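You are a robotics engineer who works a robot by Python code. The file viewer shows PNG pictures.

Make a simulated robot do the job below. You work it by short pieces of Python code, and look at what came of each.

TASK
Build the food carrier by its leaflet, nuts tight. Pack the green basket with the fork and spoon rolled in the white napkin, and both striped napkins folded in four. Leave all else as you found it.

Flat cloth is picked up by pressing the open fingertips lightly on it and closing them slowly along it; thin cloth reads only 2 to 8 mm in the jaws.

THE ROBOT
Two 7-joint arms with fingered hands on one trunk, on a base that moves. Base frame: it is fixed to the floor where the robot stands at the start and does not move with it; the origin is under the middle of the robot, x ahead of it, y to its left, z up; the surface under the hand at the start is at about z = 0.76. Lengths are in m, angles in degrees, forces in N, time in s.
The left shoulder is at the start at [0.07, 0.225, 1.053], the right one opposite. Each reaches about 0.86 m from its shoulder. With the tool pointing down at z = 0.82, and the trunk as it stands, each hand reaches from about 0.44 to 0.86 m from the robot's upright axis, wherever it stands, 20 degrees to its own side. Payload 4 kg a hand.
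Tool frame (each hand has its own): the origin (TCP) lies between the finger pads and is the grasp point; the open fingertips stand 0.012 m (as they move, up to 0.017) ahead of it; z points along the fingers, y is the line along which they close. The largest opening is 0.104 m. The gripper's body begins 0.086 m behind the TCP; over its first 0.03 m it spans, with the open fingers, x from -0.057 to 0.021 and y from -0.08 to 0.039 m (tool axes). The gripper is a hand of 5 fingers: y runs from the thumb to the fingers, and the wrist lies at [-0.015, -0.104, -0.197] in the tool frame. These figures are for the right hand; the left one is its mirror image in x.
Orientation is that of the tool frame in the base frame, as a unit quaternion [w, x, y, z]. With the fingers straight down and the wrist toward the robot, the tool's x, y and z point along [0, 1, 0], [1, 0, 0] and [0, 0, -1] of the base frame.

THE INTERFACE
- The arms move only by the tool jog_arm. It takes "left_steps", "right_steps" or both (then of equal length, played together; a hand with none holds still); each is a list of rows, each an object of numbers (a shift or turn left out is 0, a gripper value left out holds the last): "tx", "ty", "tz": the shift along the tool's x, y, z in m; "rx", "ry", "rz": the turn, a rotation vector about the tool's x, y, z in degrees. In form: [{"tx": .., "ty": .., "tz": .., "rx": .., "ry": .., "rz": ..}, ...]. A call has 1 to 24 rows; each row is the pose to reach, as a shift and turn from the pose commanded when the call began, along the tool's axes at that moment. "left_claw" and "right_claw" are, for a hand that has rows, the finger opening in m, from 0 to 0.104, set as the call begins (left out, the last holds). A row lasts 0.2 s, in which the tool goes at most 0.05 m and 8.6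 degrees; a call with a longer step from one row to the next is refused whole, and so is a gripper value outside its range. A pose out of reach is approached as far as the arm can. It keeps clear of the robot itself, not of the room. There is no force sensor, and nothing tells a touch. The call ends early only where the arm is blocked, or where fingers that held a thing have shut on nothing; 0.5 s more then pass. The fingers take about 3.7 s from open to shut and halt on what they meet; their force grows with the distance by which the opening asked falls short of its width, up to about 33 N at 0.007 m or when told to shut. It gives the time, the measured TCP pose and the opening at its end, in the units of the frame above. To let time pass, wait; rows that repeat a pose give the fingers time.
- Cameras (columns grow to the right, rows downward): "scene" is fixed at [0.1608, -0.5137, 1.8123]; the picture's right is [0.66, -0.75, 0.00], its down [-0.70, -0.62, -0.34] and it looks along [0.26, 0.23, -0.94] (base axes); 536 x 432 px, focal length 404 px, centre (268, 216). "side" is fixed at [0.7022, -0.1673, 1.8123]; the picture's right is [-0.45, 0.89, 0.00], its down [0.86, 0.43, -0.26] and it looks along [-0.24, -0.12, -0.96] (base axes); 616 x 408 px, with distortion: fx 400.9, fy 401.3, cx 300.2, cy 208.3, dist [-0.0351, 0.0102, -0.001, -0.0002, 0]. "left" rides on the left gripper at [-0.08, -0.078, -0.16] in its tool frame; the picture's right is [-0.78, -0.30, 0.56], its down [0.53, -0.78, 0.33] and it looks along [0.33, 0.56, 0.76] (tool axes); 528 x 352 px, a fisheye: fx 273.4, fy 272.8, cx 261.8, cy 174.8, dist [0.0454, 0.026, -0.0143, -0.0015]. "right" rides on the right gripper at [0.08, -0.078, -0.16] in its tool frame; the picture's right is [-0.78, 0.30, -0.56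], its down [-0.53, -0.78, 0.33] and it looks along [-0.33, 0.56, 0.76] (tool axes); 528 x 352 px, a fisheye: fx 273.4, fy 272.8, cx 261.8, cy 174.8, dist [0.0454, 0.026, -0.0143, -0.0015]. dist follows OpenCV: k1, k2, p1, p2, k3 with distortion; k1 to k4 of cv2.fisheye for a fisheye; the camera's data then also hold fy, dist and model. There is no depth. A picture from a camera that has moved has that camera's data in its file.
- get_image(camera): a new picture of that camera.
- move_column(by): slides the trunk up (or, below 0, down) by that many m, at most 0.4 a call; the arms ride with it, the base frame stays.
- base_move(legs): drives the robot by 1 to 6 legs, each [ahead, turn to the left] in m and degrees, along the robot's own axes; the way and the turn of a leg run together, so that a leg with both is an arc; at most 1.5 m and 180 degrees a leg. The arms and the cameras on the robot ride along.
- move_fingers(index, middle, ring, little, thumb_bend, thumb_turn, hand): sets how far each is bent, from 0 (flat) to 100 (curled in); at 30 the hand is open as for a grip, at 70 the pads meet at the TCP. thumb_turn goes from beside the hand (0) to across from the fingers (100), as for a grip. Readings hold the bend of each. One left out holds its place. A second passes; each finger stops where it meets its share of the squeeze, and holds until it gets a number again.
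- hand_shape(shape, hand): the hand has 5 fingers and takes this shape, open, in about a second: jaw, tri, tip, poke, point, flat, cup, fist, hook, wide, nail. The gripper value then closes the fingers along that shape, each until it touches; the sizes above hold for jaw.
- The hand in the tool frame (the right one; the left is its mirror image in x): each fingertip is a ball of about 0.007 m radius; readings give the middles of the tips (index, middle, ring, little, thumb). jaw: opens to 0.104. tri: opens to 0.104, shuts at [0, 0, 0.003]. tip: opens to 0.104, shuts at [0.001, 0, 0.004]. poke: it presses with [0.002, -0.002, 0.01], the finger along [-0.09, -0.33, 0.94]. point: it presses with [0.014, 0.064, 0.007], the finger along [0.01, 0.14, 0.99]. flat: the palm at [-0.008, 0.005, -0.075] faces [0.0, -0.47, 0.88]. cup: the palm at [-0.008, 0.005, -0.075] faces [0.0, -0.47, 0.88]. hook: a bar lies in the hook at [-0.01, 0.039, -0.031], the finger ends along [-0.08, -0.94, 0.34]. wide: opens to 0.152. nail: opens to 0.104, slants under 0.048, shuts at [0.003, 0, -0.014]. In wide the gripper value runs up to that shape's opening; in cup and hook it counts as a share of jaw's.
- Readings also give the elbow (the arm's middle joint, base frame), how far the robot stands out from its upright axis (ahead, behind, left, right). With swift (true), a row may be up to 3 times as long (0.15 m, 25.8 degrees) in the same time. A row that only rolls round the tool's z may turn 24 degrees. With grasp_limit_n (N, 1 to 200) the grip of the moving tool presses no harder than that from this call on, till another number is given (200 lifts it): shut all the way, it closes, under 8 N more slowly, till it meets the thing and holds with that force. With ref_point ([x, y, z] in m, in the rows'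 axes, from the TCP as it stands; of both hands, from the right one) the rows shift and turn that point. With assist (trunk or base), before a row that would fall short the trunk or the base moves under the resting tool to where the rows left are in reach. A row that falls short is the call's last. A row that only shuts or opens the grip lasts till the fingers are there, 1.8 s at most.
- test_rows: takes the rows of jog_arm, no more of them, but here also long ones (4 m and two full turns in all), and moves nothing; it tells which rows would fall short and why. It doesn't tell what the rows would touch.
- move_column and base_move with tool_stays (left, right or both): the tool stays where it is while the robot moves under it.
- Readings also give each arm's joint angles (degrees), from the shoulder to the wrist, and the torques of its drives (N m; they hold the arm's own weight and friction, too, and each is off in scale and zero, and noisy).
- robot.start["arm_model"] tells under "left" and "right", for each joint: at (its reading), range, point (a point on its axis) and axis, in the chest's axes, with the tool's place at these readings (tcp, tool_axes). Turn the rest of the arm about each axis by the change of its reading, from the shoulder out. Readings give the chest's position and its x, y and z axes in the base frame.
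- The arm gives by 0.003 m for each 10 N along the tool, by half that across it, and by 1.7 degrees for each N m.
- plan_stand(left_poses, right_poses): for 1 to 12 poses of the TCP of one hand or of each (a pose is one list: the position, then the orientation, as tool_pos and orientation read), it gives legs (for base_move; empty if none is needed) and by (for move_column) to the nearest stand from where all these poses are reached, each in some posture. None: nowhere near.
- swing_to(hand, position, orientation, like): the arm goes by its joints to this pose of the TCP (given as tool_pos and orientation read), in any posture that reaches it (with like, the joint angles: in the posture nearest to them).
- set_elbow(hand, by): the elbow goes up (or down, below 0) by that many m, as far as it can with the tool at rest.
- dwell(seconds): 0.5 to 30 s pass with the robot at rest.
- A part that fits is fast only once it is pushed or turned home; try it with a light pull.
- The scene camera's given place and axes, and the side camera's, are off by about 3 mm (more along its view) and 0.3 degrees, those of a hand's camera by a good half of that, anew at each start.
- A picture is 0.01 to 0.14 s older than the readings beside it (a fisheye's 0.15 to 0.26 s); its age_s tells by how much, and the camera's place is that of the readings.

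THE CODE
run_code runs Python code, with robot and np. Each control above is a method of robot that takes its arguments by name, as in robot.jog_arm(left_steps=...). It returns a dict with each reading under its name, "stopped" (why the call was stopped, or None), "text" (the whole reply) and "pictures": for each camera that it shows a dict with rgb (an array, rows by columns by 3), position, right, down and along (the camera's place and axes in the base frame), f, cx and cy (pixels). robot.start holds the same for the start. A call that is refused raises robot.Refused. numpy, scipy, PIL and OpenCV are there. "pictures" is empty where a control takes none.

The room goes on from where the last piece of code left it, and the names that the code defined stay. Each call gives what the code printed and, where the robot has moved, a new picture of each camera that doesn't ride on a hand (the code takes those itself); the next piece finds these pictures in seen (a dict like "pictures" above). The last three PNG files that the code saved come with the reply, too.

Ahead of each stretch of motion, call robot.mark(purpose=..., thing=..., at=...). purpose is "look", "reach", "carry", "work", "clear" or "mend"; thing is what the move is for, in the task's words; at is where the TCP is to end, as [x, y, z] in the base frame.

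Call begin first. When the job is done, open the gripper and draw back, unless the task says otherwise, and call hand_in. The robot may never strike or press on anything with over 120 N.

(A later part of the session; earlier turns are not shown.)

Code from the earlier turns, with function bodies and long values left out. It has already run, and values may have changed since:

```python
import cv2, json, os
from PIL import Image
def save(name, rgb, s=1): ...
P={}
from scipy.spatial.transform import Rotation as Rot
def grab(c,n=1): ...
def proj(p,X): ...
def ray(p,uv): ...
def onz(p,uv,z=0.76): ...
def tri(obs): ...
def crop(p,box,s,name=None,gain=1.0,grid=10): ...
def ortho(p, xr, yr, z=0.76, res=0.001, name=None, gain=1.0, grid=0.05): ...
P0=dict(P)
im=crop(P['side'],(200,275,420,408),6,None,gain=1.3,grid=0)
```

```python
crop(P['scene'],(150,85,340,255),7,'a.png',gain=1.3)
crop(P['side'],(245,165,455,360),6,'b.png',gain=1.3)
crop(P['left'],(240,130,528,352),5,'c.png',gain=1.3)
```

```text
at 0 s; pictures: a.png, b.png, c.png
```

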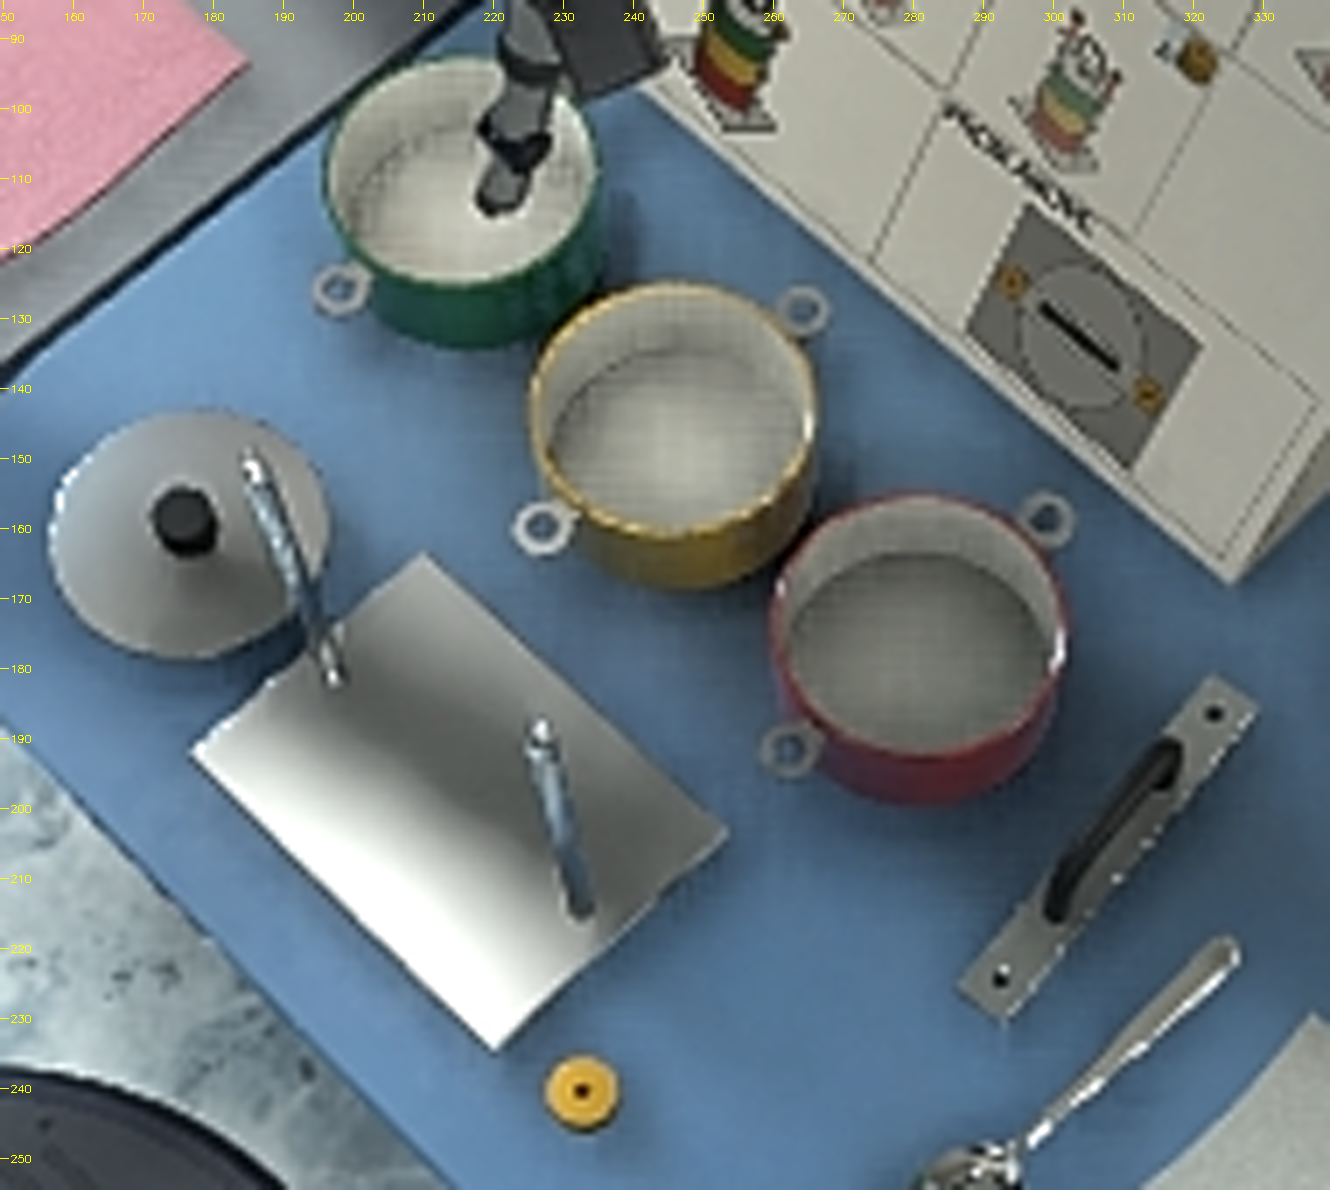

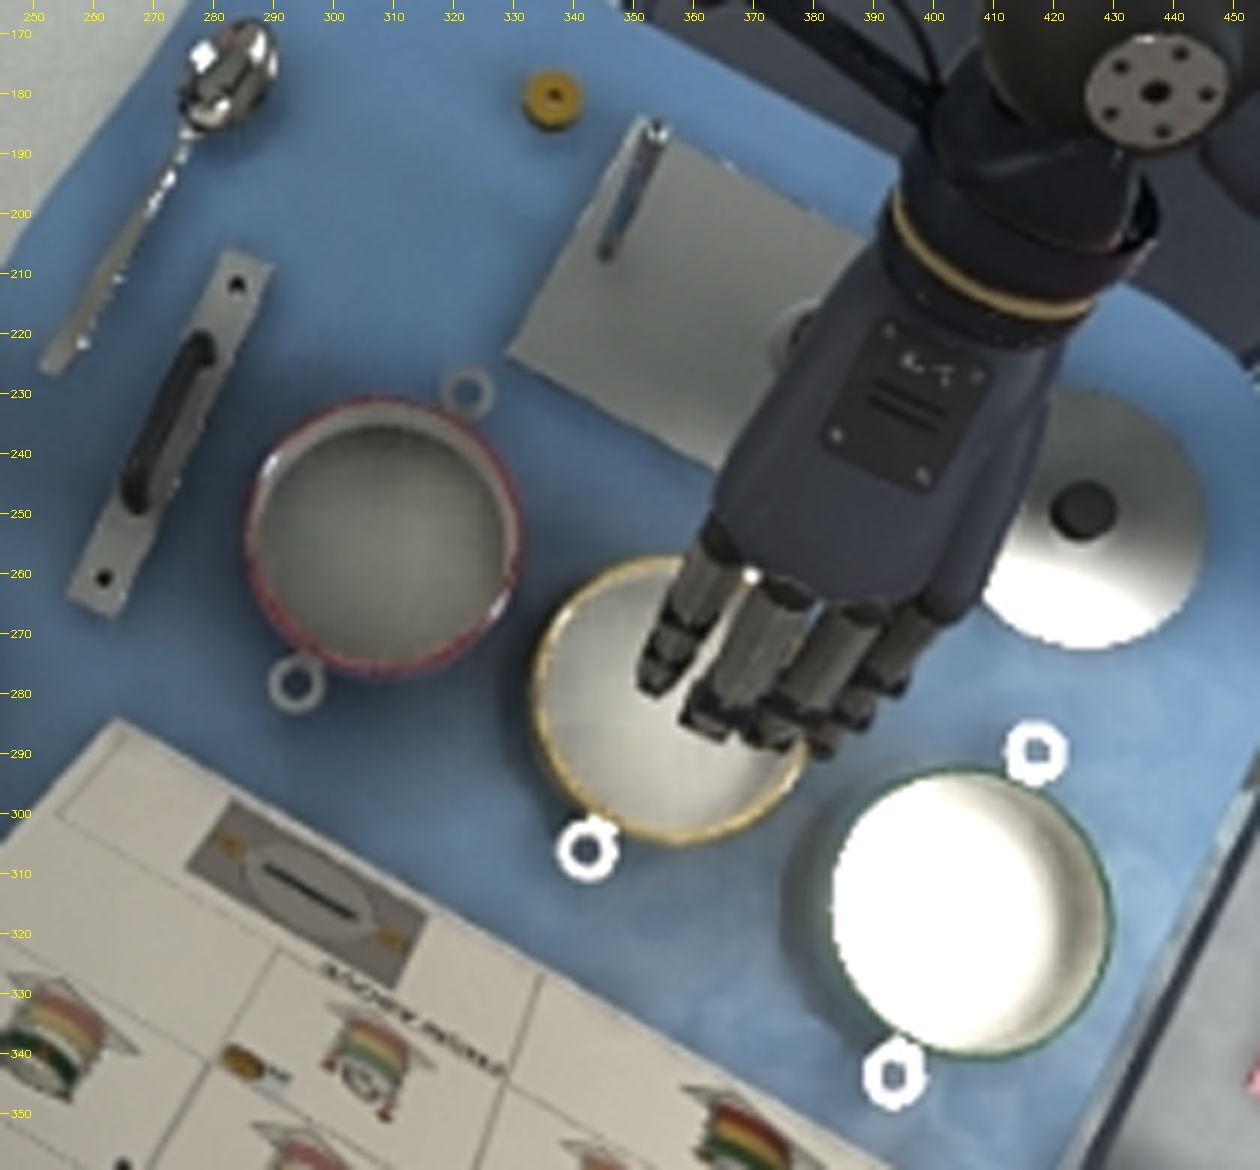

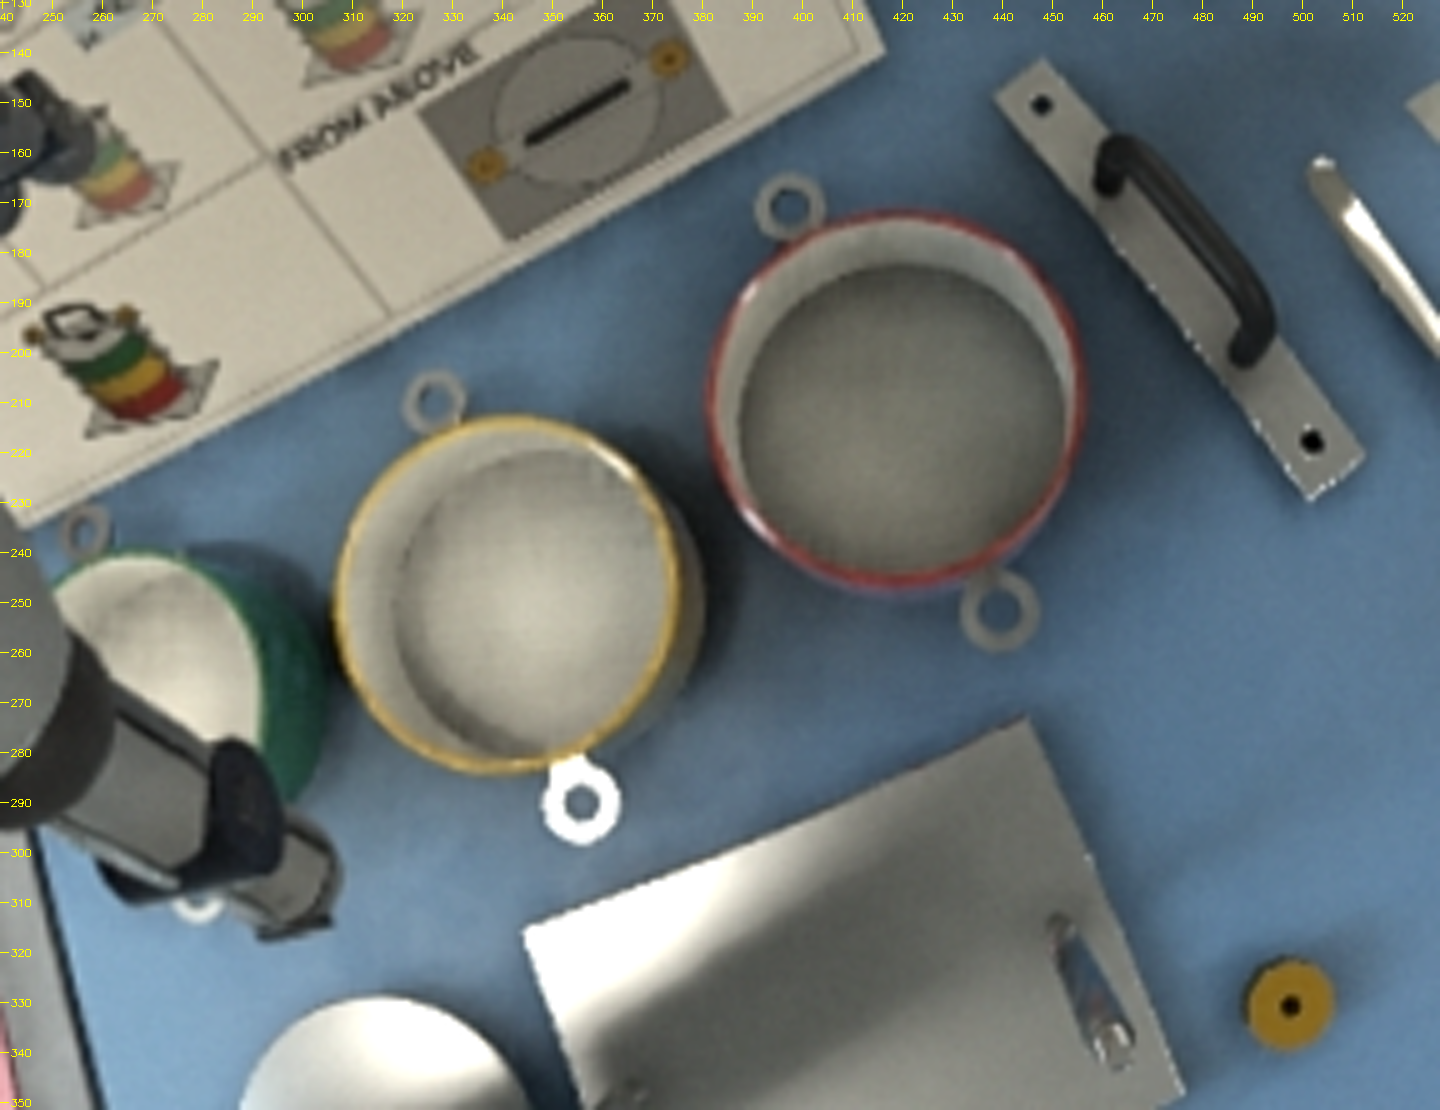

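```python
import time
from scipy.optimize import least_squares
def cp(o,s,XY): return (o[0]+XY[0]/s-0.5,o[1]+XY[1]/s-0.5)
sc={'gn':(341,290),'yn':(542,528),'yf':(802,311),'rn':(790,749),'rf':(1047,520),'hf':(1214,714),'hn':(1001,979),'nut1':(582,1091),'pFL':(424,553),'pNL':(190,750),'pNR':(494,1051),'pFR':(729,831),'rRb':(581,912),'rRt':(541,728),'rLb':(336,680),'rLt':(250,458),'knob':(184,517),'leaf':(1231,585)}
sd={'nut1':(554,95),'rRb':(606,256),'rRt':(657,127),'hn':(237,284),'hf':(104,579),'rn':(467,393),'rf':(296,684),'yf':(587,850),'gn':(1037,751),'gf':(894,1075),'pFR':(506,353),'knob':(1085,507),'leaf':(117,718)}
lf={'rf':(790,207),'rn':(1000,611),'yf':(434,402),'yn':(581,803),'gf':(85,533),'hf':(1042,105),'hn':(1312,441),'nut1':(1291,1006),'pFR':(1027,716),'pFL':(523,932),'pNR':(1186,1093),'rRb':(1060,928),'rRt':(1117,1052),'leaf':(886,52)}
rt={'rn':(142,78),'hn':(310,262),'pFR':(88,163),'leaf':(440,50),'wFL':(530,288),'wNL':(239,687)}
OBS=[]
for k,v in sc.items(): OBS.append(('scene',P0['scene'],k,cp((150,85),7,v)))
for k,v in sd.items(): OBS.append(('side',P0['side'],k,cp((245,165),6,v)))
for k,v in lf.items(): OBS.append(('left',P0['left'],k,cp((240,130),5,v)))
for k,v in rt.items(): OBS.append(('right',P0['right'],k,cp((0,0),2.5,v)))
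for k,v in {'wFL':(845,574),'wNL':(677,734),'wFR':(1020,739),'wNR':(854,917),'nut2':(1042,770)}.items(): OBS.append(('scene',P0['scene'],k,cp((0,0),2.5,v)))
for k,v in {'wFL':(599,549),'wNL':(723,367),'wFR':(415,435),'wNR':(544,265),'nut2':(394,409)}.items(): OBS.append(('side',P0['side'],k,cp((0,0),2.5,v)))
CAMS=['scene','side','left','right']
CAL={c:np.zeros(6) for c in CAMS}
def corr(p,d):
    q=dict(p); R=np.stack([p['right'],p['down'],p['along']],1)
    U,_,Vt=np.linalg.svd(R); R=U@Vt
    q['position']=p['position']+R@d[:3]; R2=R@Rot.from_rotvec(d[3:]).as_matrix()
    q['right'],q['down'],q['along']=R2.T
    return q
def C(c,p): return corr(p,CAL[c])
def bundle(OBS,known={},verbose=True):
    names=sorted({o[2] for o in OBS if (sum(1 for b in OBS if b[2]==o[2])>1) or o[2] in known})
    ob=[o for o in OBS if o[2] in names]
    X0=[known[n][0] if n in known else tri([(C(o[0],o[1]),o[3]) for o in ob if o[2]==n])[0] for n in names]
    sig={'scene':[.003,.003,.005]+[np.radians(.3)]*3,'side':[.003,.003,.005]+[np.radians(.3)]*3,'left':[.0017,.0017,.0025]+[np.radians(.18)]*3,'right':[.0017,.0017,.0025]+[np.radians(.18)]*3}
    def f(x):
        d={c:x[6*i:6*i+6] for i,c in enumerate(CAMS)}; X=dict(zip(names,x[24:].reshape(-1,3)))
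        r=[d[c]/np.array(sig[c]) for c in CAMS]; cache={}
        for o in ob:
            k=id(o[1])
            if k not in cache: cache[k]=corr(o[1],d[o[0]])
            r.append((proj(cache[k],X[o[2]])[0]-o[3])/(o[4] if len(o)>4 else 0.35))
        for n in known:
            if n in X: r.append((X[n]-known[n][0])/known[n][1])
        return np.concatenate(r)
    s=least_squares(f,np.concatenate([CAL[c] for c in CAMS]+X0),loss='soft_l1',x_scale=0.001)
    for i,c in enumerate(CAMS): CAL[c]=s.x[6*i:6*i+6].copy()
    X=dict(zip(names,s.x[24:].reshape(-1,3)))
    if verbose:
        for c in CAMS: print(c,np.round(CAL[c][:3]*1000,1),np.round(np.degrees(CAL[c][3:]),2))
        for n in names: print(n,np.round(X[n],4),[(o[0],float(np.round(np.linalg.norm(proj(C(o[0],o[1]),X[n])[0]-o[3]),1))) for o in ob if o[2]==n])
    return X
np.set_printoptions(suppress=True,precision=4,linewidth=160)
X=bundle(OBS)
```

```text
scene [-0.6 -0.   1. ] [0.1  0.01 0.21]
side [ 0.6  0.6 -2.4] [-0.19  0.21  0.01]
left [0.5 0.4 1. ] [-0.1   0.05  0.05]
right [ 0.8 -0.2 -0.6] [ 0.09  0.05 -0.05]
gf [0.659  0.0664 0.8043] [('side', 0.1), ('left', 0.1)]
gn [0.5147 0.0693 0.8041] [('scene', 0.1), ('side', 0.1)]
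hf [ 0.6201 -0.3156  0.7655] [('scene', 0.2), ('side', 0.1), ('left', 0.1)]
hn [ 0.4764 -0.3236  0.766 ] [('scene', 0.2), ('side', 0.2), ('left', 0.2), ('right', 0.1)]
knob [0.4037 0.0544 0.7806] [('scene', 0.1), ('side', 0.1)]
leaf [ 0.6711 -0.2834  0.7627] [('scene', 0.1), ('side', 0.2), ('left', 0.0), ('right', 0.1)]
nut1 [ 0.3334 -0.2336  0.7721] [('scene', 0.1), ('side', 0.1), ('left', 0.1)]
nut2 [ 0.5106 -0.7036  0.7718] [('scene', 0.0), ('side', 0.0)]
pFL [ 0.4606 -0.023   0.7657] [('scene', 0.3), ('left', 0.2)]
pFR [ 0.4513 -0.2019  0.7666] [('scene', 0.2), ('side', 0.1), ('left', 0.1), ('right', 0.1)]
pNR [ 0.3235 -0.1953  0.7663] [('scene', 0.0), ('left', 0.0)]
rRb [ 0.3883 -0.1814  0.7646] [('scene', 0.2), ('side', 0.5), ('left', 0.3)]
rRt [ 0.3881 -0.1822  0.9441] [('scene', 0.2), ('side', 0.1), ('left', 0.1)]
rf [ 0.6264 -0.2184  0.8021] [('scene', 0.1), ('side', 0.0), ('left', 0.0)]
rn [ 0.4827 -0.2082  0.8039] [('scene', 0.1), ('side', 0.2), ('left', 0.2), ('right', 0.1)]
wFL [ 0.5475 -0.4242  0.7603] [('right', 0.1), ('scene', 0.3), ('side', 0.1)]
wFR [ 0.5248 -0.6705  0.7631] [('scene', 0.0), ('side', 0.0)]
wNL [ 0.2961 -0.4007  0.757 ] [('right', 0.0), ('scene', 0.1), ('side', 0.2)]
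wNR [ 0.2756 -0.6477  0.7596] [('scene', 0.1), ('side', 0.1)]
yf [ 0.6336 -0.0812  0.8043] [('scene', 0.2), ('side', 0.1), ('left', 0.1)]
yn [ 0.4903 -0.0686  0.8012] [('scene', 0.2), ('left', 0.1)]
at 0 s; pictures: none, as the robot has not moved
```

```python
def circ(c,r,z,n=48):
    a=np.linspace(0,2*np.pi,n+1); return np.stack([c[0]+r*np.cos(a),c[1]+r*np.sin(a),np.full(n+1,z)],1)
def over(p,box,s,curves,name=None,gain=1.3,grid=10,pts=[]):
    im=crop(p,box,s,None,gain,grid).copy()
    cols=[(255,0,255),(0,255,255),(255,80,0),(0,255,0)]
    for i,cv in enumerate(curves):
        uv=(proj(p,cv)-np.array(box[:2])+0.5)*s
        cv2.polylines(im,[np.round(uv*16).astype(np.int32)],False,cols[i%4],1,cv2.LINE_AA,4)
    for q in pts:
        uv=(proj(p,q)[0]-np.array(box[:2])+0.5)*s
        cv2.drawMarker(im,(int(round(uv[0])),int(round(uv[1]))),(255,0,0),cv2.MARKER_CROSS,10,1)
    if name: Image.fromarray(im).save(name)
    return im
Q={c:C(c,P0[c]) for c in CAMS}
# rim of the red tin, from points on its outer edge
ptsL=[cp((240,130),5,v) for v in [(705,395),(895,209),(1087,400),(900,590)]]
ptsS=[cp((150,85),7,v) for v in [(768,630),(920,492),(1069,630),(915,760)]]
ptsD=[cp((245,165),6,v) for v in [(245,537),(382,394),(523,535),(385,678)]]
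def f(x):
    r=[]
    for c,pts in [('left',ptsL),('scene',ptsS),('side',ptsD)]:
        for uv in pts: r.append(np.linalg.norm(onz(Q[c],uv,x[2])[:2]-x[:2])-x[3])
    return np.array(r)*1000
s=least_squares(f,[.555,-.213,.81,.06]); print(s.x,s.fun)
rodL=onz(Q['scene'],cp((150,85),7,sc['rLt']),0.944); print(rodL, onz(Q['scene'],cp((150,85),7,sc['rLb']),0.765))
for k in ['pNL','pNR','pFL','pFR']: print(k,onz(Q['scene'],cp((150,85),7,sc[k]),0.766))
zr=s.x[2]
cur=[]
for a,b in [('rn','rf'),('yn','yf'),('gn','gf')]:
    c=(X[a]+X[b])/2; d=X[b]-X[a]; print(c,np.degrees(np.arctan2(d[1],d[0])),np.linalg.norm(d))
    cur+=[circ(c,s.x[3],zr),circ(c,0.056,0.761),circ(X[a],0.007,X[a][2]),circ(X[b],0.007,X[b][2])]
cur+=[circ(X['nut1'],0.014,0.772),circ(X['nut1'],0.014,0.761),circ(X['knob'],0.059,0.765),circ(X['knob'],0.012,0.781)]
cur+=[circ(X['rRt'],0.003,0.944),circ(X['rRt'],0.005,0.92),circ(X['rRt'],0.005,0.766),circ(X['hn'],0.004,0.766)]
over(Q['left'],(290,130,528,352),6,cur,'a.png')
over(Q['scene'],(150,85,340,255),7,cur,'b.png')
over(Q['right'],(0,0,220,130),6,cur,'c.png',gain=1.6)
```

```text
[ 0.5543 -0.2126  0.81    0.0589] [-0.508   0.0355 -0.0636 -0.0229  0.7045 -0.3645 -0.2755 -0.6828 -0.1476  0.927  -0.8423  1.24  ]
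[ 0.3964 -0.0359  0.944 ] [ 0.3959 -0.037   0.765 ]
pNL [ 0.3347 -0.0151  0.766 ]
pNR [ 0.3235 -0.1952  0.766 ]
pFL [ 0.4609 -0.024   0.766 ]
pFR [ 0.452 -0.202  0.766]
[ 0.5545 -0.2133  0.803 ] -4.0553448032080945 0.14398061656259023
[ 0.5619 -0.0749  0.8028] -5.019369152629859 0.14382211498032715
[0.5869 0.0679 0.8042] -1.1579175344877028 0.14436662477565665
at 0 s; pictures: a.png, b.png, c.png
```

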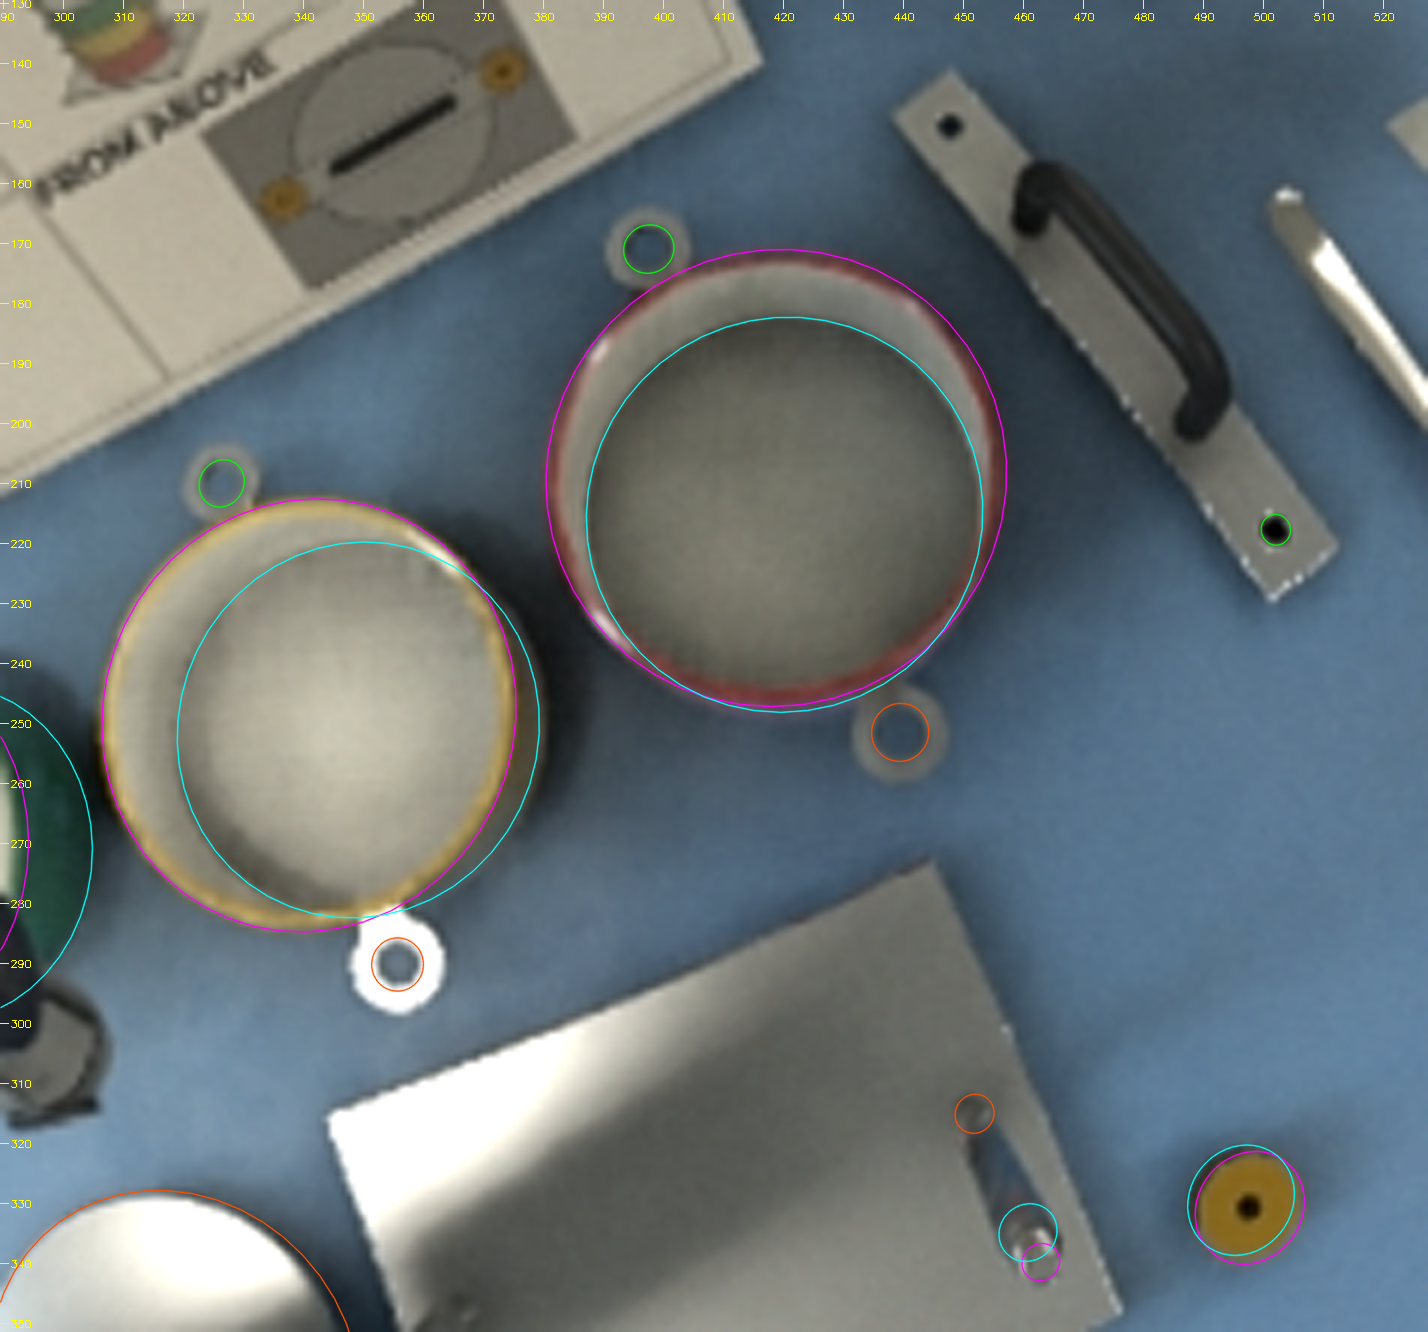

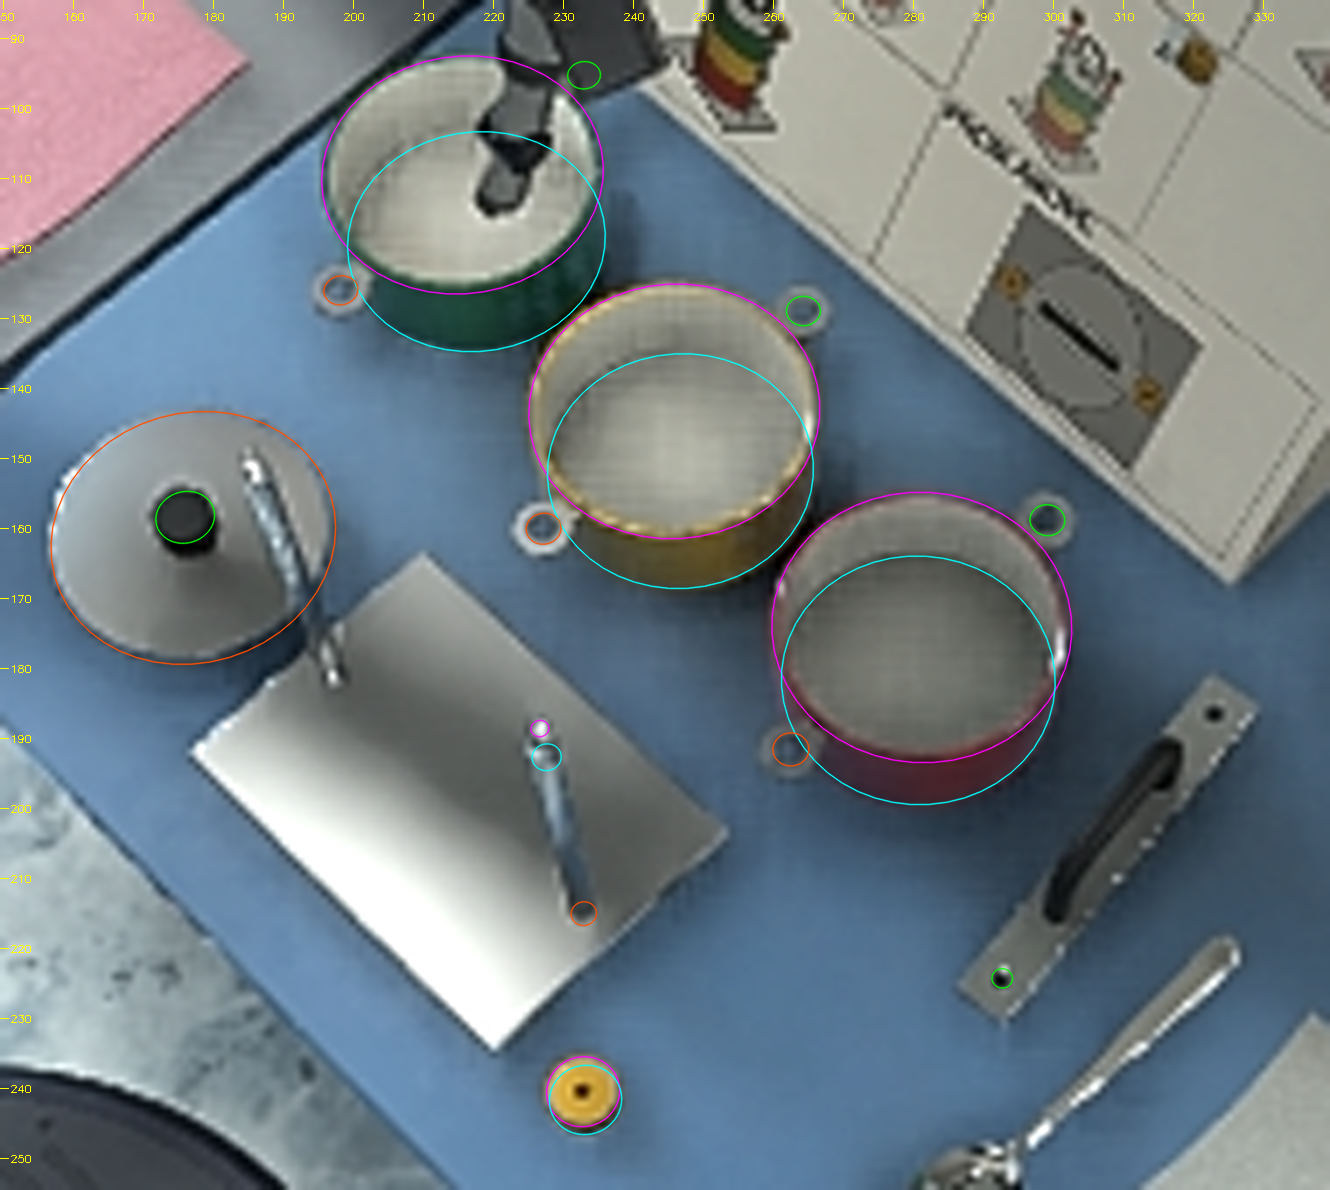

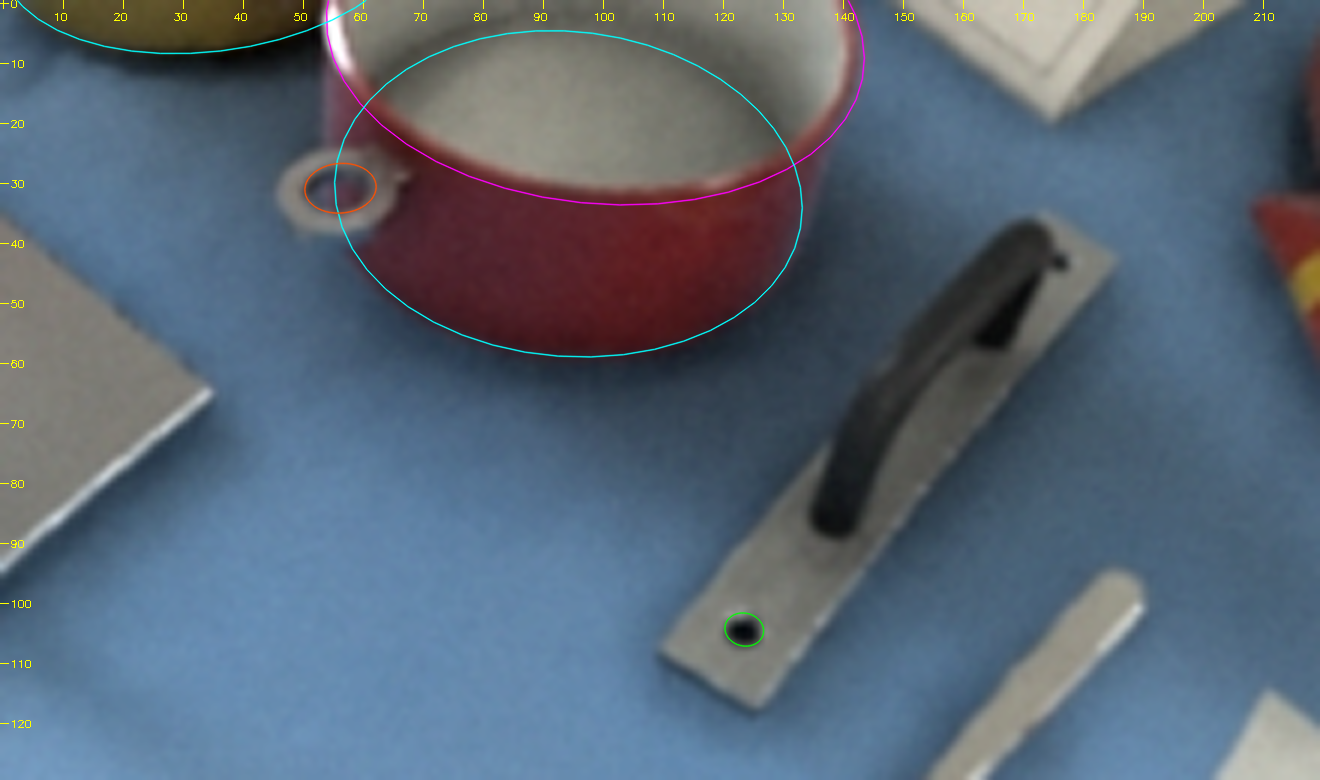

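```python
from scipy.spatial.transform import Slerp
AM=robot.start['arm_model']
def q2R(q): return Rot.from_quat([q[1],q[2],q[3],q[0]]).as_matrix()
def R2q(R):
    q=Rot.from_matrix(R).as_quat(); return [float(q[3]),float(q[0]),float(q[1]),float(q[2])]
RD=np.array([[0,1,0],[1,0,0],[0,0,-1.]])
def Rz(a): return Rot.from_euler('z',a,degrees=True).as_matrix()
def ori(yaw=0,pitch=0,roll=0):
    # pitch>0: fingers lean away from the wrist (hand flatter); roll about tool y
    return Rz(yaw)@RD@Rot.from_euler('x',-pitch,degrees=True).as_matrix()@Rot.from_euler('y',roll,degrees=True).as_matrix()
def yawof(R): return np.degrees(np.arctan2(R[1,1],R[0,1]))
def fk(h,q,chest=np.array([0,0,1.0534]),Rc=np.eye(3),full=False):
    m=AM[h]; R=np.eye(3); t=np.zeros(3); pts=[]; axs=[]
    for i in range(7):
        a=np.array(m['axis'][i]); a=a/np.linalg.norm(a); p=np.array(m['point'][i])
        pts.append(chest+Rc@(R@p+t)); axs.append(Rc@R@a)
        Ri=Rot.from_rotvec(a*np.radians(q[i]-m['at'][i])).as_matrix()
        t=t+R@(p-Ri@p); R=R@Ri
    pos=chest+Rc@(R@np.array(m['tcp'])+t); Rt=Rc@R@np.array(m['tool_axes']).T
    return (pos,Rt,np.array(pts),np.array(axs)) if full else (pos,Rt)
def ik(h,pos,R,q0,chest=np.array([0,0,1.0534]),Rc=np.eye(3),it=80):
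    rg=np.array(AM[h]['range'],float); lo=rg[:,0]+3; hi=rg[:,1]-3; q=np.clip(np.array(q0,float),lo,hi)
    for k in range(it):
        p,Rt,pts,axs=fk(h,q,chest,Rc,True)
        U,_,Vt=np.linalg.svd(R@Rt.T)
        e=np.concatenate([pos-p,0.3*Rot.from_matrix(U@Vt).as_rotvec()])
        if np.linalg.norm(e)<2e-4: break
        J=np.concatenate([np.cross(axs,p-pts).T,0.3*axs.T]); w=np.ones(7)
        for _ in range(3):
            Jw=J*w; dq=np.degrees(w*(Jw.T@np.linalg.solve(Jw@Jw.T+1e-4*np.eye(6),e)))
            bad=((q<=lo)&(dq<0))|((q>=hi)&(dq>0))
            if not bad.any(): break
            w[bad]=0
        dq*=min(1,12/max(np.abs(dq).max(),1e-9)); q=np.clip(q+dq,lo,hi)
    return q,np.linalg.norm(e)
ST=dict(robot.start)
CMD={h:(np.array(ST[h+'_tool_pos']),q2R(ST[h+'_orientation'])) for h in ['left','right']}
def meas(h): return np.array(ST[h+'_tool_pos']),q2R(ST[h+'_orientation'])
def torows(h,poses,base=None):
    p0,R0=base or CMD[h]; rows=[]
    for p,R in poses:
        t=R0.T@(np.asarray(p)-p0); r=Rot.from_matrix(R0.T@R).as_rotvec(degrees=True)
        rows.append(dict(zip(['tx','ty','tz','rx','ry','rz'],[round(float(v),5) for v in list(t)+list(r)])))
    return rows
def test(h,poses,full=False):
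    r=robot.test_rows(**{h+'_steps':torows(h,poses)})
    print(r['text'] if not full else r); return r
print(ori(0,20)[:,2])
r=test('right',[((0.5,-0.28,0.9),ori(50)),((0.5545,-0.2133,0.86),ori(70)),((0.5545,-0.2133,0.79),ori(70)),((0.5545,-0.2133,0.95),ori(70)),((0.392,-0.109,1.0),ori(-19)),((0.392,-0.109,0.8),ori(-19))],True)
```

```text
[ 0.342   0.     -0.9397]
{'stopped': None, 'text': 'right hand would fall short: row 5, 6 (row 5: joint 2, 7 at its end (1 is at the shoulder); short by 0.128 m and 57.0 degrees; another posture of the arm reaches the last pose; with assist the robot looks for a place from which the rows are in reach)\nright fingertips at the last pose, as now bent (base frame): [[0.448, -0.122, 0.797], [0.444, -0.138, 0.796], [0.438, -0.154, 0.8], [0.431, -0.168, 0.819], [0.336, -0.09, 0.798]]', 'right hand would fall short': 'row 5, 6 (row 5: joint 2, 7 at its end (1 is at the shoulder); short by 0.128 m and 57.0 degrees; another posture of the arm reaches the last pose; with assist the robot looks for a place from which the rows are in reach)', 'right fingertips at the last pose, as now bent (base frame)': [[0.448, -0.122, 0.797], [0.444, -0.138, 0.796], [0.438, -0.154, 0.8], [0.431, -0.168, 0.819], [0.336, -0.09, 0.798]], 'pictures': {}}
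at 0 s; pictures: scene, side
```

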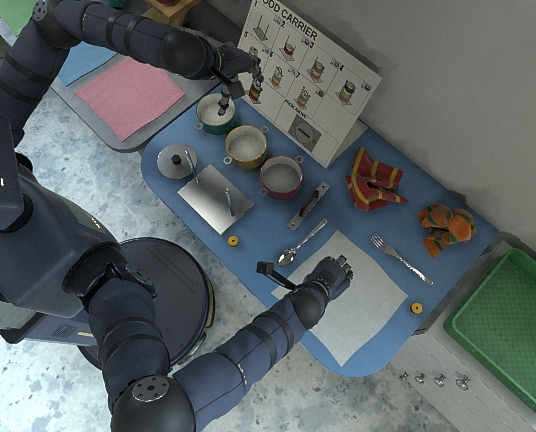

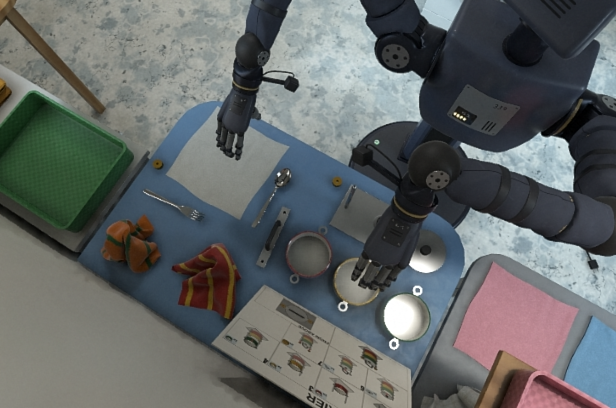

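```python
def margin(h,q):
    rg=np.array(AM[h]['range'],float); return np.min(np.minimum(q-rg[:,0],rg[:,1]-q))
rng=np.random.default_rng(0)
def best(h,pos,R,chest,n=14):
    rg=np.array(AM[h]['range'],float); out=[]
    for i in range(n):
        q0=rg[:,0]+(rg[:,1]-rg[:,0])*(0.15+0.7*rng.random(7))
        q,e=ik(h,np.array(pos),R,q0,np.array(chest))
        if e<1e-3: out.append((margin(h,q),q,fk(h,q,np.array(chest),full=True)[2][3]))
    out.sort(key=lambda t:-t[0]); return out
for cz in [1.05,1.2,1.33]:
  for cx in [0,-0.1]:
    print('chest',cx,cz)
    for nm,pos,yaw in [('red',(0.5545,-0.2133,0.79),70),('top',(0.392,-0.109,1.0),-19),('low',(0.392,-0.109,0.8),-19),('nut-55',(0.388,-0.18,0.95),-55),('nut55',(0.388,-0.18,0.95),55),('nut1',(0.333,-0.234,0.77),0)]:
        o=best('right',pos,ori(yaw),(cx,0,cz),8)
        print('  ',nm,[(round(m),np.round(q).astype(int).tolist(),np.round(e,2).tolist()) for m,q,e in o[:2]])
```

```text
chest 0 1.05
   red [(32, [46, 41, -32, 91, -99, 83, 140], [0.26, -0.43, 0.88]), (4, [-58, 143, 26, 91, -8, 32, 99], [0.31, -0.42, 1.18])]
   top [(12, [149, 31, -115, 132, -82, 79, -69], [0.23, -0.38, 1.3])]
   low [(5, [95, 32, -107, 139, -128, 100, -53], [0.36, -0.38, 1.07]), (5, [90, 33, -102, 139, 50, -104, 124], [0.36, -0.39, 1.04])]
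   nut-55 [(3, [121, 38, -100, 133, -86, 112, -36], [0.31, -0.41, 1.19]), (3, [-59, 142, 81, 133, 94, -112, 144], [0.31, -0.41, 1.19])]
   nut55 [(11, [49, 46, -15, 133, 87, -103, 11], [0.26, -0.46, 0.91]), (8, [152, 66, -139, 133, 113, -46, 1], [0.15, -0.52, 1.17])]
   nut1 []
chest -0.1 1.05
   red [(50, [78, 38, -79, 60, 110, -65, -56], [0.24, -0.41, 1.0]), (45, [72, 36, -66, 60, 100, -70, -54], [0.24, -0.41, 0.97])]
   top []
   low [(16, [79, 35, -89, 121, 44, -99, 102], [0.25, -0.4, 1.0]), (5, [20, -15, -18, 121, -31, -110, 19], [0.1, -0.14, 0.76])]
   nut-55 [(7, [147, 18, -140, 115, -78, 75, -53], [0.16, -0.32, 1.31]), (6, [147, 18, -141, 115, -77, 74, -54], [0.15, -0.31, 1.31])]
   nut55 [(23, [62, 47, -34, 113, 85, -92, -1], [0.18, -0.46, 0.96]), (18, [58, 43, -27, 113, 81, -97, -1], [0.19, -0.44, 0.93])]
   nut1 [(7, [49, 68, -65, 137, 37, -77, 69], [0.08, -0.52, 0.96]), (7, [12, 43, -18, 137, 28, -95, 41], [0.04, -0.44, 0.81])]
chest 0 1.2
   red [(51, [39, 40, -45, 80, 82, -64, -53], [0.24, -0.43, 1.01]), (46, [72, 48, -101, 80, 117, -38, -58], [0.29, -0.46, 1.12])]
   top [(4, [98, 33, -98, 140, -119, 104, -57], [0.35, -0.39, 1.23]), (4, [98, 33, -98, 140, 61, -104, 123], [0.35, -0.39, 1.24])]
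   low [(18, [-2, 12, -38, 126, -23, -96, 52], [0.08, -0.28, 0.87]), (16, [-11, -3, -27, 126, 148, 88, -144], [0.03, -0.2, 0.87])]
   nut-55 [(8, [103, 34, -115, 136, 70, -104, 156], [0.35, -0.39, 1.26])]
   nut55 [(9, [-55, 114, 38, 135, 75, -31, 16], [0.2, -0.52, 1.27]), (9, [-37, 138, 10, 135, -146, 6, -112], [0.23, -0.44, 1.38])]
   nut1 [(9, [-29, -6, 9, 135, 6, -69, -11], [-0.07, -0.19, 0.9]), (9, [-29, 0, 6, 135, 5, -69, -4], [-0.07, -0.23, 0.9])]
chest -0.1 1.2
   red [(42, [53, 23, -40, 44, 78, -70, -70], [0.23, -0.34, 1.03]), (38, [49, 17, -21, 44, 62, -77, -73], [0.22, -0.32, 1.01])]
   top [(22, [104, 33, -106, 122, -120, 89, -70], [0.25, -0.39, 1.26]), (13, [86, 35, -86, 122, 52, -102, 101], [0.25, -0.4, 1.18])]
   low [(22, [14, 10, -35, 110, -13, -93, 52], [0.06, -0.27, 0.89]), (5, [2, -18, -12, 110, 147, 80, -158], [-0.0, -0.12, 0.89])]
   nut-55 [(20, [105, 32, -118, 117, 69, -95, 140], [0.25, -0.38, 1.27]), (10, [93, 35, -103, 117, 61, -105, 135], [0.25, -0.4, 1.21])]
   nut55 [(29, [34, 44, -27, 115, 68, -82, -12], [0.12, -0.45, 1.01]), (8, [-49, 139, 23, 115, -49, 11, 153], [0.17, -0.43, 1.36])]
   nut1 [(23, [19, 57, -55, 121, 13, -64, 66], [0.04, -0.49, 1.02]), (23, [-5, 34, -19, 121, 11, -70, 34], [-0.04, -0.41, 0.92])]
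chest 0 1.33
   red [(54, [41, 34, -62, 56, -83, 48, 107], [0.26, -0.39, 1.12]), (36, [26, 13, -5, 56, 50, -74, -81], [0.23, -0.3, 1.05])]
   top [(8, [65, 35, -96, 134, -152, 107, -66], [0.32, -0.4, 1.21]), (7, [61, 35, -92, 134, 25, -108, 111], [0.31, -0.4, 1.19])]
   low [(31, [23, 31, -78, 105, -8, -84, 97], [0.19, -0.38, 1.06]), (23, [60, 24, -124, 105, 14, -82, 133], [0.33, -0.34, 1.17])]
   nut-55 [(13, [-8, -10, -19, 125, -48, -101, 53], [0.04, -0.16, 1.01]), (3, [66, 37, -103, 125, 38, -112, 147], [0.32, -0.41, 1.21])]
   nut55 [(19, [23, 63, -51, 125, 56, -48, -2], [0.14, -0.51, 1.18]), (19, [19, 62, -47, 125, 56, -50, -3], [0.14, -0.51, 1.18])]
   nut1 [(33, [-23, 33, -24, 111, -8, -46, 46], [-0.02, -0.4, 1.07]), (33, [-29, 14, -7, 111, 0, -44, 16], [-0.07, -0.3, 1.04])]
chest -0.1 1.33
   red []
   top [(18, [63, 34, -85, 117, 29, -97, 98], [0.22, -0.39, 1.2]), (13, [64, 34, -86, 117, -151, 96, -81], [0.23, -0.39, 1.21])]
   low [(40, [20, 20, -56, 90, -8, -75, 77], [0.09, -0.32, 1.04]), (40, [25, 23, -63, 90, -4, -75, 82], [0.11, -0.34, 1.05])]
   nut-55 [(8, [8, -15, -10, 108, -47, -96, 50], [0.03, -0.13, 1.02]), (4, [8, -19, -7, 108, -50, -93, 48], [0.03, -0.12, 1.02])]
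   nut55 [(38, [35, 52, -52, 106, 67, -54, -15], [0.1, -0.47, 1.16]), (38, [55, 57, -78, 106, 72, -41, -8], [0.13, -0.49, 1.22])]
   nut1 [(45, [19, 48, -67, 99, -1, -48, 76], [0.05, -0.46, 1.11]), (45, [41, 50, -98, 99, -2, -49, 97], [0.12, -0.47, 1.16])]
at 0 s; pictures: none, as the robot has not moved
```

```python
def rod_(a,t):
    K=np.array([[0,-a[2],a[1]],[a[2],0,-a[0]],[-a[1],a[0],0]]); return np.eye(3)+np.sin(t)*K+(1-np.cos(t))*K@K
_AM={h:dict(ax=np.array(AM[h]['axis'])/np.linalg.norm(AM[h]['axis'],axis=1)[:,None],pt=np.array(AM[h]['point']),at=np.array(AM[h]['at']),tcp=np.array(AM[h]['tcp']),Rt=Rot.from_matrix(np.array(AM[h]['tool_axes']).T).as_matrix(),rg=np.array(AM[h]['range'],float)) for h in AM}
def fk(h,q,chest=np.array([0,0,1.0534]),Rc=np.eye(3),full=False):
    m=_AM[h]; R=Rc.copy(); t=np.array(chest,float); pts=np.zeros((7,3)); axs=np.zeros((7,3)); d=np.radians(np.asarray(q)-m['at'])
    for i in range(7):
        a=m['ax'][i]; p=m['pt'][i]; pts[i]=R@p+t; axs[i]=R@a
        R=R@rod_(a,d[i]); t=pts[i]-R@p
    pos=R@m['tcp']+t; Rt=R@m['Rt']
    return (pos,Rt,pts,axs) if full else (pos,Rt)
def ikn(h,pos,R,q0,chest,Rc=np.eye(3),it=40):
    rg=_AM[h]['rg']; mid=rg.mean(1); half=(rg[:,1]-rg[:,0])/2; q=np.array(q0,float); pos=np.array(pos,float)
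    for k in range(it+6):
        p,Rt,pts,axs=fk(h,q,chest,Rc,True)
        e=np.concatenate([pos-p,0.3*cv2.Rodrigues(R@Rt.T)[0].ravel()])
        J=np.concatenate([np.cross(axs,p-pts).T,0.3*axs.T]); Ji=J.T@np.linalg.inv(J@J.T+2e-5*np.eye(6))
        dq=np.degrees(Ji@e)
        if k<it:
            g=-np.exp((q-rg[:,1])/25)+np.exp((rg[:,0]-q)/25)
            dq+=(np.eye(7)-Ji@J)@g*25
        dq*=min(1,10/max(np.abs(dq).max(),1e-9)); q=np.clip(q+dq,rg[:,0],rg[:,1])
    return q,np.linalg.norm(e)
QN={'right':np.array([30,35,-60,95,10,-70,60.]),'left':np.array([30,35,60,95,-10,-70,-60.])}
# check mirror convention
for sg in [[1,1,1,1,1,1,1],[1,1,-1,1,-1,1,-1],[1,1,1,1,-1,1,-1],[1,1,1,1,1,-1,1]]:
    print(sg,fk('left',QN['right']*sg)[0],fk('right',QN['right'])[0],fk('left',QN['right']*sg)[1][:,2],fk('right',QN['right'])[1][:,2])
```

```text
[1, 1, 1, 1, 1, 1, 1] [0.5213 0.1933 0.5625] [ 0.5214 -0.1931  0.5628] [-0.0568  0.1184 -0.9913] [-0.0565 -0.1189 -0.9913]
[1, 1, -1, 1, -1, 1, -1] [0.3052 0.8334 0.9362] [ 0.5214 -0.1931  0.5628] [-0.2744  0.7394 -0.6148] [-0.0565 -0.1189 -0.9913]
[1, 1, 1, 1, -1, 1, -1] [0.5924 0.2726 0.6487] [ 0.5214 -0.1931  0.5628] [ 0.7456  0.6603 -0.0899] [-0.0565 -0.1189 -0.9913]
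[1, 1, 1, 1, 1, -1, 1] [0.3799 0.0083 0.9051] [ 0.5214 -0.1931  0.5628] [-0.2261 -0.9559  0.1876] [-0.0565 -0.1189 -0.9913]
at 0 s; pictures: none, as the robot has not moved
```

```python
QN['left']=QN['right'].copy()
cx_,cy_=0.392,-0.109
TP={'right':[((0.5545,-0.2133,0.79),80),((0.5545,-0.2133,0.86),80),((cx_,cy_,0.985),-3),((cx_,cy_,0.80),-3),((0.548,-0.32,0.80),87),((cx_,cy_,1.0),-3),((0.51,-0.70,0.77),-20),((0.388,-0.18,0.95),50),((0.388,-0.18,0.95),0),((0.388,-0.18,0.95),-45)],
 'left':[((0.562,-0.075,0.79),-95),((cx_,cy_,0.985),-5),((cx_,cy_,0.85),-5),((0.587,0.068,0.79),-91),((0.404,0.054,0.775),0),((0.333,-0.234,0.77),-50),((0.396,-0.037,0.95),-55),((0.396,-0.037,0.95),0),((0.396,-0.037,0.95),40)]}
t0=time.time()
for bx,hd,cz in [(0,0,1.3),(0,-15,1.3),(-0.08,-12,1.25),(-0.12,-12,1.18),(-0.12,-12,1.26),(-0.16,-12,1.2),(-0.12,0,1.25),(-0.12,-20,1.25)]:
    by=bx*np.sin(np.radians(hd/2)); s='%s '%((bx,hd,cz),)
    for h in TP:
        q=QN[h].copy(); ms=[]
        for pos,yaw in TP[h]:
            q,e=ikn(h,pos,ori(yaw),q,(bx,by,cz),Rz(hd),30); ms.append(int(margin(h,q)) if e<2e-3 else -1)
        s+=h[0]+str(ms)+' '
    print(s)
print(time.time()-t0)
```

```text
(0, 0, 1.3) r[54, 53, 6, 31, 42, 5, -1, 13, 5, 0] l[15, 6, 25, 33, 40, 14, 24, 11, 8] 
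(0, -15, 1.3) r[25, 38, 17, 40, -1, 16, -1, 24, 15, 7] l[44, -1, 20, 58, 32, 26, 13, 3, 4] 
(-0.08, -12, 1.25) r[-1, -1, -1, -1, -1, -1, -1, -1, -1, -1] l[16, 15, 24, 28, 36, 25, 26, 20, 14] 
(-0.12, -12, 1.18) r[-1, -1, -1, -1, -1, -1, -1, -1, -1, -1] l[-1, -1, -1, -1, -1, -1, -1, -1, -1] 
(-0.12, -12, 1.26) r[-1, -1, -1, -1, -1, -1, -1, -1, -1, -1] l[-1, -1, -1, -1, -1, -1, -1, -1, -1] 
(-0.16, -12, 1.2) r[-1, -1, -1, -1, -1, -1, -1, -1, -1, -1] l[-1, 25, 32, -1, 39, 24, 40, 27, 17] 
(-0.12, 0, 1.25) r[-1, 15, 24, 42, -1, -1, -1, -1, -1, 7] l[-1, 25, 25, -1, -1, -1, -1, -1, 19] 
(-0.12, -20, 1.25) r[-1, -1, -1, -1, -1, -1, -1, -1, -1, -1] l[-1, -1, -1, -1, 1, 11, 28, 26, 21] 
0.9224040508270264
at 0 s; pictures: none, as the robot has not moved
```

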